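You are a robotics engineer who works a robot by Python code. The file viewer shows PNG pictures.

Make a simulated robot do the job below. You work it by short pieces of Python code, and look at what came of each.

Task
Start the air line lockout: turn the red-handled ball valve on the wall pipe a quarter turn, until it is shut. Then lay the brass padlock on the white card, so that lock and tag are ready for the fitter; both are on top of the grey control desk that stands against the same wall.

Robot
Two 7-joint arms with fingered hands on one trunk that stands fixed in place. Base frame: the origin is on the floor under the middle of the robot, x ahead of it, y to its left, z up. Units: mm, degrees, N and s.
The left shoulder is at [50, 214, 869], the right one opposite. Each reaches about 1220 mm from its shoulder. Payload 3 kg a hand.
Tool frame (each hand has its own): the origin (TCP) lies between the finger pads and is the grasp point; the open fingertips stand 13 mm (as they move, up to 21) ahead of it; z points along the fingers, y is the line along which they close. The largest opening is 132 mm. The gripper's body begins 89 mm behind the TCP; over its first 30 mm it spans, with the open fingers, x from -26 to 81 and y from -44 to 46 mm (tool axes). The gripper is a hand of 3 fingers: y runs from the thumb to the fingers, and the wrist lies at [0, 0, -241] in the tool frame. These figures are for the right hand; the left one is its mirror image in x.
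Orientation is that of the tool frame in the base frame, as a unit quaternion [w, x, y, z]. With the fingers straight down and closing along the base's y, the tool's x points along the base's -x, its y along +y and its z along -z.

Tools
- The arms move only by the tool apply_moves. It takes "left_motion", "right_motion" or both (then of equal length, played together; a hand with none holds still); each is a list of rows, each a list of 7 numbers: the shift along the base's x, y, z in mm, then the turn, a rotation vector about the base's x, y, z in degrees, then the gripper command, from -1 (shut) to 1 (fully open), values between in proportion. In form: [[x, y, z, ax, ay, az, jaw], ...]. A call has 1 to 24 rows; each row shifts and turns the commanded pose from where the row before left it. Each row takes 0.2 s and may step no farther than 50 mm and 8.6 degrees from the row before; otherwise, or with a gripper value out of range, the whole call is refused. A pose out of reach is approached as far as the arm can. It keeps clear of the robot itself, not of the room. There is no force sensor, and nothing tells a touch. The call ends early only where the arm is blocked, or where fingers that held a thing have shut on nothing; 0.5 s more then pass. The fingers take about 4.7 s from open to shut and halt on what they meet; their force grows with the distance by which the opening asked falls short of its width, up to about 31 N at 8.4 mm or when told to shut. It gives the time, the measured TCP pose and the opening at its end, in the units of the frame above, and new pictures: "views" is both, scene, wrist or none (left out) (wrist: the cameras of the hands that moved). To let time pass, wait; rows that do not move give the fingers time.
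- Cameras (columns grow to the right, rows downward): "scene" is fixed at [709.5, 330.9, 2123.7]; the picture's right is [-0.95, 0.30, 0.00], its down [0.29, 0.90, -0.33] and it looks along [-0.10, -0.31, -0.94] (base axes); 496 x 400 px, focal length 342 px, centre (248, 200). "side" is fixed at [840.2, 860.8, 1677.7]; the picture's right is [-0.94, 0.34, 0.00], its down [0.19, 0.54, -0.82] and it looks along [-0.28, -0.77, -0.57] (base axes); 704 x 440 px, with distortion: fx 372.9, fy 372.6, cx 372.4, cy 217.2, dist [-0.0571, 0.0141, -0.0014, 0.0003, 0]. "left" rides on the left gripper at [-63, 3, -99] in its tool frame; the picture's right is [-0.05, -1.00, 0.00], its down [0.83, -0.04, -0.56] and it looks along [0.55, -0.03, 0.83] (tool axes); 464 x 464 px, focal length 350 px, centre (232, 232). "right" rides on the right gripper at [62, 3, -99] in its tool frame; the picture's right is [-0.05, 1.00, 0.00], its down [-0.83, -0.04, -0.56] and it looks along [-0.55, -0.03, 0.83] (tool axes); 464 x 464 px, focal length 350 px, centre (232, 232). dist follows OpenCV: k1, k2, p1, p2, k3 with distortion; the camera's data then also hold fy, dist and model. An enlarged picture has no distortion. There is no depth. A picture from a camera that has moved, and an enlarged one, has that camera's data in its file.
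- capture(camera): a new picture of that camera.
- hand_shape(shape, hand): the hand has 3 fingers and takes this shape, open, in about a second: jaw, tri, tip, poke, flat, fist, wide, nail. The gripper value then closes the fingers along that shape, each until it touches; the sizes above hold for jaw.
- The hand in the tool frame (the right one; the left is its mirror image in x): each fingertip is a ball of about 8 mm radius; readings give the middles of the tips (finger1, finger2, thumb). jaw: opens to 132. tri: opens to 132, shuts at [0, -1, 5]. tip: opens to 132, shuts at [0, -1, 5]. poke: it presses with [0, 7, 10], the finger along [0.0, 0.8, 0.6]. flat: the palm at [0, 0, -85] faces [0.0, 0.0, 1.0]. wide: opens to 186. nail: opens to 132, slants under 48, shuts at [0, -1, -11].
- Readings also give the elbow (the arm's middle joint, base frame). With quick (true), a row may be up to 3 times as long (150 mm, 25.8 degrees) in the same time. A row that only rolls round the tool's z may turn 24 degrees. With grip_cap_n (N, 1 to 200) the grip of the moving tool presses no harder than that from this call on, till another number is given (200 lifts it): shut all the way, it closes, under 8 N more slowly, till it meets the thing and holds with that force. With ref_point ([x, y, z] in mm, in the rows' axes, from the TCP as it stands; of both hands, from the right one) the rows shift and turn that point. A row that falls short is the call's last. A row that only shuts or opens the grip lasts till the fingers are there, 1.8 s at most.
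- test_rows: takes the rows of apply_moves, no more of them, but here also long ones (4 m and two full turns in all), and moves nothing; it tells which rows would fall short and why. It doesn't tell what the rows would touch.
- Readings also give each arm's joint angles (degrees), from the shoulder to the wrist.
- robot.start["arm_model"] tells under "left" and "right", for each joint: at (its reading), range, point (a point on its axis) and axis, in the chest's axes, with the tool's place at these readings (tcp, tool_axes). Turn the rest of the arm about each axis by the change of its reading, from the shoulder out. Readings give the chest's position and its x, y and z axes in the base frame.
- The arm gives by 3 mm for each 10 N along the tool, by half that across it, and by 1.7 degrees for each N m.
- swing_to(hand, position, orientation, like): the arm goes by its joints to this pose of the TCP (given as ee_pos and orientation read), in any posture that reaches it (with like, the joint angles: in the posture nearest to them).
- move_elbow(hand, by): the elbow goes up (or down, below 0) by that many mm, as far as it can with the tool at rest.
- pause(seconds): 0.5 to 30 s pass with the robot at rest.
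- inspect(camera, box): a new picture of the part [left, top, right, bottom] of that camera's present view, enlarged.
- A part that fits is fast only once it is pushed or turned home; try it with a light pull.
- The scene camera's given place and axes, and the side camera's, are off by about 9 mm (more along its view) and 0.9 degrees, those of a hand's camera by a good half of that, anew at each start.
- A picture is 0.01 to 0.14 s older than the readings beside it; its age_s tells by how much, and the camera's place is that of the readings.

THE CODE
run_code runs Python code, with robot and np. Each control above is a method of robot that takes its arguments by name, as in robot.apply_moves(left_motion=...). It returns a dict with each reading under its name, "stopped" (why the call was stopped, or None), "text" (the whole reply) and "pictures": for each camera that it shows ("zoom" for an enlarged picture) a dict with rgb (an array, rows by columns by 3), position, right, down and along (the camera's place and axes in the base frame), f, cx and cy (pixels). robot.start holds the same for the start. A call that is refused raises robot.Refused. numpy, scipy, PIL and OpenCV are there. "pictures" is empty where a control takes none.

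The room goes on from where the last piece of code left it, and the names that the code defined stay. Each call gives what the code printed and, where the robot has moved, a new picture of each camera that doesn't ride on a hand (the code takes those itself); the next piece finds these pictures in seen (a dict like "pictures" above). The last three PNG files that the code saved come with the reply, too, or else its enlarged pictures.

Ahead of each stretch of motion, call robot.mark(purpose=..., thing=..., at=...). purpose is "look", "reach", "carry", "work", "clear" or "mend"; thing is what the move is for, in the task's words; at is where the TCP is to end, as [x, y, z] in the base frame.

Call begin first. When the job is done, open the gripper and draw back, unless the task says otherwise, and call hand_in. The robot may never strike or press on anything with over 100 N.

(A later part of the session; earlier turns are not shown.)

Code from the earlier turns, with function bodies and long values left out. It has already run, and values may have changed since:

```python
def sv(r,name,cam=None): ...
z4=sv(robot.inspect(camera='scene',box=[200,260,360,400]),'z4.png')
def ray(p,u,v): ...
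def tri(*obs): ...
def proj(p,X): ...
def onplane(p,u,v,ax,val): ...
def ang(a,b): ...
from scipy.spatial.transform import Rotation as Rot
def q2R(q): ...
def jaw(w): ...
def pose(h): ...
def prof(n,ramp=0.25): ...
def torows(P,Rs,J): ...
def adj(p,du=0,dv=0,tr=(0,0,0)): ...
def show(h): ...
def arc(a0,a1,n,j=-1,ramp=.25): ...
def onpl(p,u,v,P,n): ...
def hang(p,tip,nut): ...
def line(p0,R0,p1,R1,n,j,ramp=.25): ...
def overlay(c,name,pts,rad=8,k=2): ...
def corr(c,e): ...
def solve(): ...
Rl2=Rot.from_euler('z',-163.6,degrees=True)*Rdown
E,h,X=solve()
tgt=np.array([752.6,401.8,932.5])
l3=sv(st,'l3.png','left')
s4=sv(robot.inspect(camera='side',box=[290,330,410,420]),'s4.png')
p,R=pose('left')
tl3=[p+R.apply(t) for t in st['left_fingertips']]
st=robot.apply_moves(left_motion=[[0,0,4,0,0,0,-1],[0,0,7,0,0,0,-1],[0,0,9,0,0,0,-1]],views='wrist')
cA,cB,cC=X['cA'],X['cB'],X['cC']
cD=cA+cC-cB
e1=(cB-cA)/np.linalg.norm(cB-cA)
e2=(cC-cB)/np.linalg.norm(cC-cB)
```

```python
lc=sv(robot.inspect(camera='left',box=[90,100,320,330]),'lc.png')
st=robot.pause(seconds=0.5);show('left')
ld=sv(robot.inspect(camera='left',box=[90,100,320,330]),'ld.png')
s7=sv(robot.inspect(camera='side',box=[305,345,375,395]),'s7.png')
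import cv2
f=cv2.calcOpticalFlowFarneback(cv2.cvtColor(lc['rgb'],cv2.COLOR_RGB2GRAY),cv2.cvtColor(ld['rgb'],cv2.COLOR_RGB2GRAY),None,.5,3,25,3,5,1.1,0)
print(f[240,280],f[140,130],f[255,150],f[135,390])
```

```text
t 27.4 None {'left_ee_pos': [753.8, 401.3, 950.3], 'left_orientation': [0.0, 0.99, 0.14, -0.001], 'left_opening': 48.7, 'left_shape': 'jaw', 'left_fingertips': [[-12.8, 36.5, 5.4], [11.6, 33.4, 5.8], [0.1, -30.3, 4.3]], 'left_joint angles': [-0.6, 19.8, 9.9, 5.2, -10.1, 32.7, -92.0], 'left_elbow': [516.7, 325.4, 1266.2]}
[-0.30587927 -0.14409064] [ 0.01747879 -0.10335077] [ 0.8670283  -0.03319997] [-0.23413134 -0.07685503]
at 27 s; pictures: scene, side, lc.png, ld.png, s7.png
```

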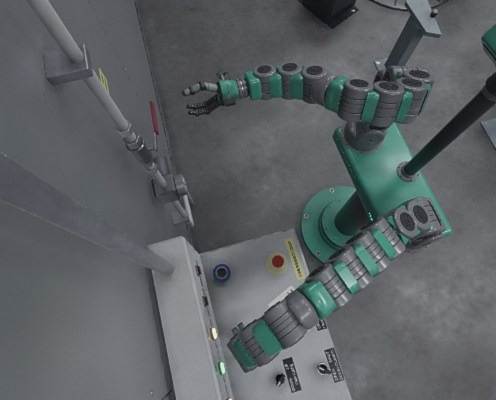

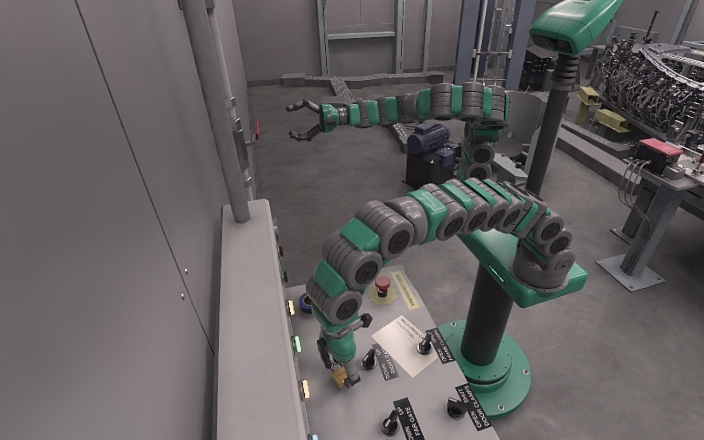

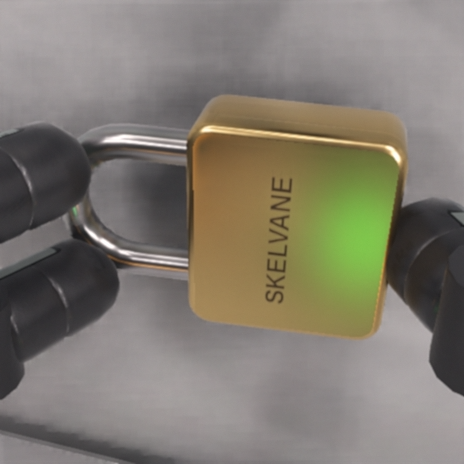

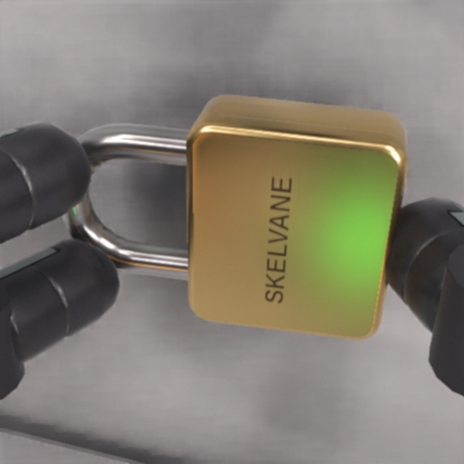

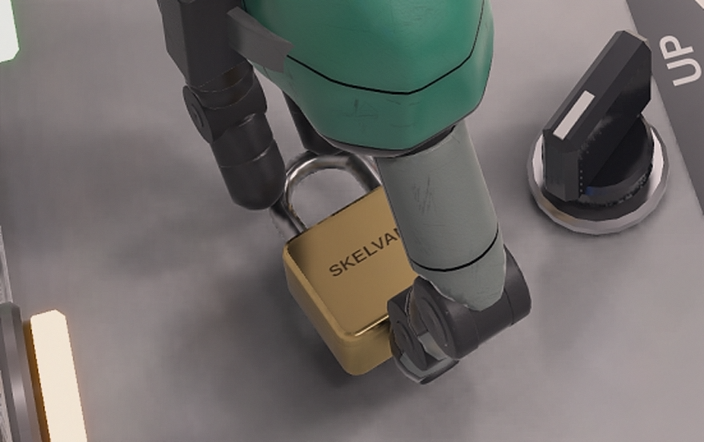

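```python
from scipy.interpolate import CubicSpline
p0=np.array([753.6,401.3,950.4])
W=np.array([p0,[750,335,955],[700,290,956],[635,300,955],[598,334,949],[593,341,943]])
d=np.r_[0,np.cumsum(np.linalg.norm(np.diff(W,axis=0),axis=1))];sp=CubicSpline(d/d[-1],W,bc_type='natural')
s=prof(20);P=sp(s);Rs=[Rot.from_euler('z',-30*k,degrees=True)*Rl2 for k in s]
rowsC=torows(P,Rs,[-1]*20)
body=[([0,-31,4],9),([0,-42,-15],12),([0,-55,-42],13),([-20,-25,12],3),([22,-25,12],3),([-20,8,12],3),([22,8,12],3),([-12,36,5],9),([12,36,5],9),([-12,47,-15],12),([12,47,-15],12),([-12,60,-42],13),([12,60,-42],13)]
obs={'sw gate':([686,384.6],24,961),'sw frame':([546,391.5],24,961),'estop':([584,194],24,990),'tape':([772,160],38,945)}
for n,(c,r,zt) in obs.items():
    m=[]
    for p,R in zip(P,Rs):
        for b,rb in body:
            q=p+R.apply(b);m.append(np.hypot(max(0,np.linalg.norm(q[:2]-c)-r),max(0,q[2]-zt))-rb)
    print(n,round(min(m),1))
print(P.round(0));print(robot.test_rows(left_motion=rowsC)['text'])
```

```text
sw gate 18.3
sw frame 12.8
estop 21.3
tape 55.6
[[754. 401. 950.]
 [754. 400. 951.]
 [754. 394. 951.]
 [755. 385. 952.]
 [756. 373. 953.]
 [755. 357. 954.]
 [752. 340. 955.]
 [745. 325. 955.]
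 [734. 311. 956.]
 [719. 299. 956.]
 [703. 291. 956.]
 [686. 287. 956.]
 [669. 288. 955.]
 [651. 292. 955.]
 [635. 300. 955.]
 [620. 311. 956.]
 [608. 322. 954.]
 [601. 330. 951.]
 [596. 336. 947.]
 [594. 340. 944.]
 [593. 341. 943.]]
every row is in reach
left fingertips at the last pose, as now bent (base frame): [[572.0, 310.0, 939.0], [596.0, 307.0, 938.0], [600.0, 372.0, 940.0]]
at 27 s; pictures: scene, side
```

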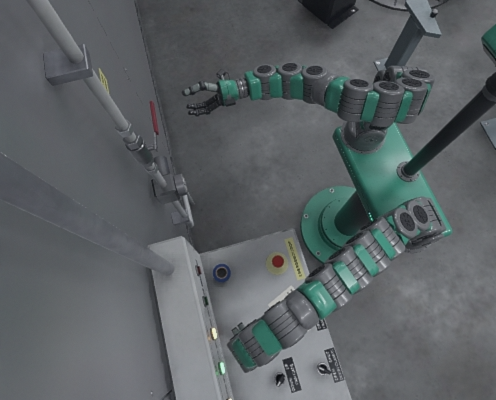

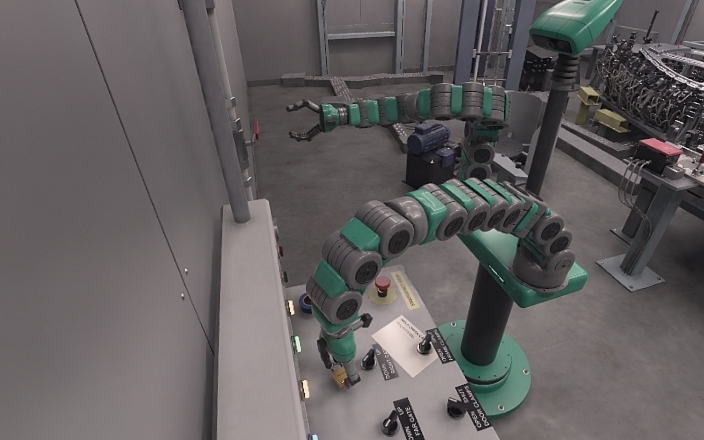

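```python
robot.mark(purpose='carry',thing='brass padlock',at=[593,341,936])
st=robot.apply_moves(left_motion=rowsC+[[0,0,-3,0,0,0,-1],[0,0,-2.5,0,0,0,-1],[0,0,-1.5,0,0,0,-1]],views='wrist');show('left')
l6=sv(st,'l6.png','left')
s8=sv(robot.inspect(camera='side',box=[345,300,465,385]),'s8.png')
```

```text
t 32.1 None {'left_ee_pos': [593.4, 341.8, 938.0], 'left_orientation': [0.002, 0.993, -0.116, 0.002], 'left_opening': 49.0, 'left_shape': 'jaw', 'left_fingertips': [[-12.8, 36.5, 5.4], [11.9, 32.4, 5.2], [0.1, -30.3, 4.3]], 'left_joint angles': [3.7, 9.2, 9.6, 21.5, -18.3, 22.0, -108.5], 'left_elbow': [383.4, 324.1, 1363.6], "left joints allow a turn about the tool's z of": [70.0, -310.0]}
at 32 s; pictures: scene, side, l6.png, s8.png
```

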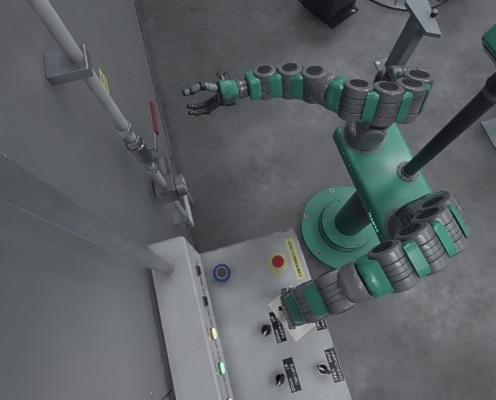

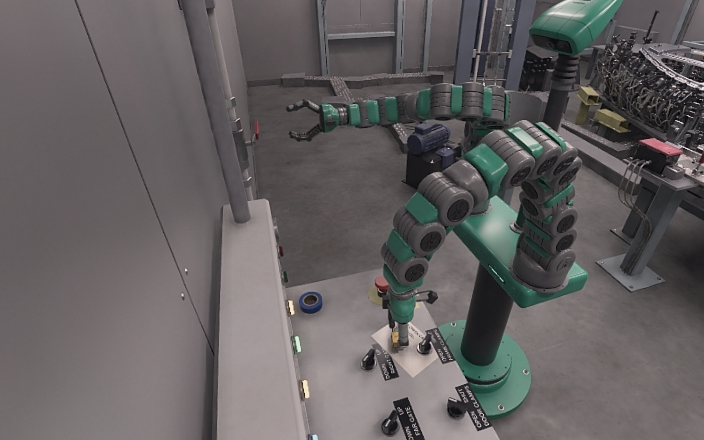

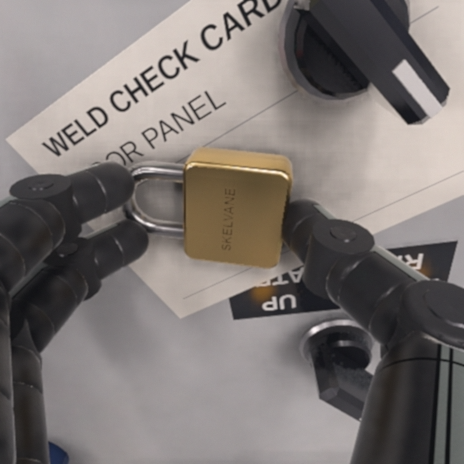

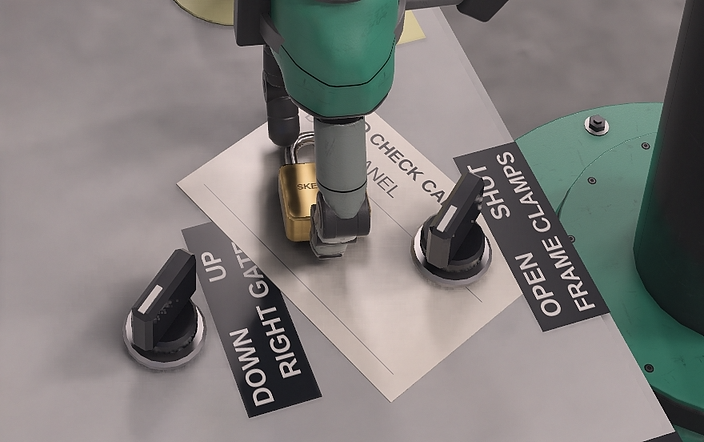

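```python
p,R=pose('left');up=p+[0,0,150]
robot.mark(purpose='clear',thing='brass padlock',at=list(up))
st=robot.apply_moves(left_motion=[[0,0,-1,0,0,0,jaw(76)]]+line(p,R,up,R,8,jaw(76),ramp=.4),views='wrist');show('left')
l7=sv(st,'l7.png','left')
s9=sv(robot.inspect(camera='side',box=[310,290,470,420]),'s9.png')
r8=sv(robot.capture(camera='right'),'r8.png')
```

```text
t 34.3 None {'left_ee_pos': [591.8, 342.9, 1085.3], 'left_orientation': [0.0, 0.993, -0.119, -0.001], 'left_opening': 74.5, 'left_shape': 'jaw', 'left_fingertips': [[-11.5, 46.7, 4.9], [12.6, 44.6, 5.4], [0.1, -47.0, 4.1]], 'left_joint angles': [-0.4, 7.9, 9.3, 15.7, -17.0, 30.8, -111.8], 'left_elbow': [349.4, 307.4, 1423.0], "left joints allow a turn about the tool's z of": [60.0, -300.0]}
at 34 s; pictures: scene, side, l7.png, s9.png, r8.png
```

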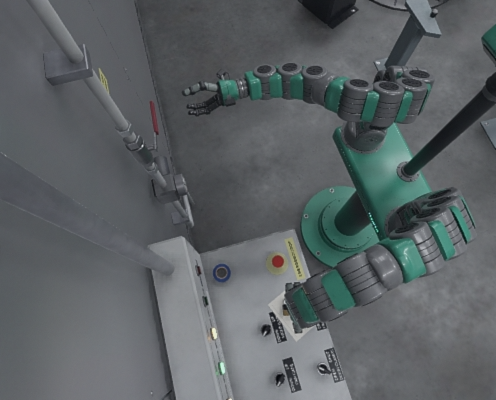

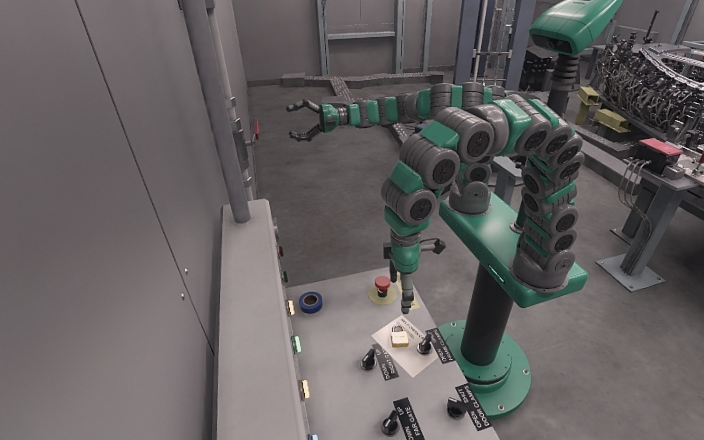

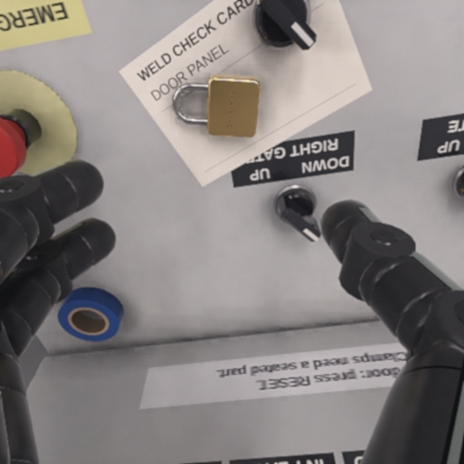

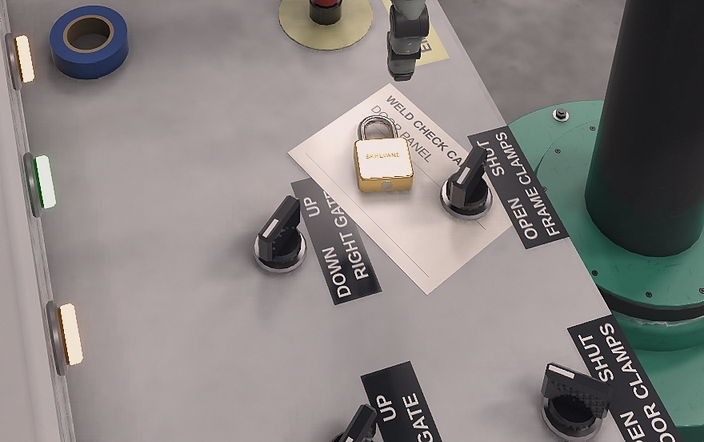

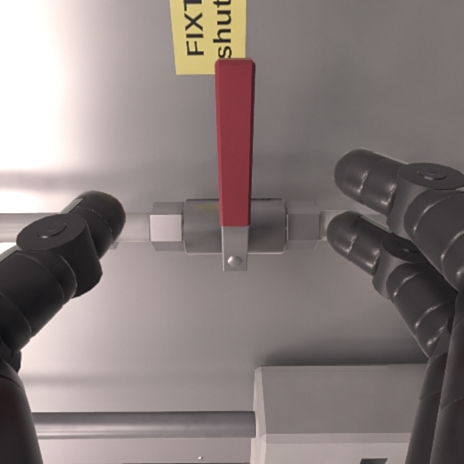

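Request:
hand_in()

```text
Handed in.
```

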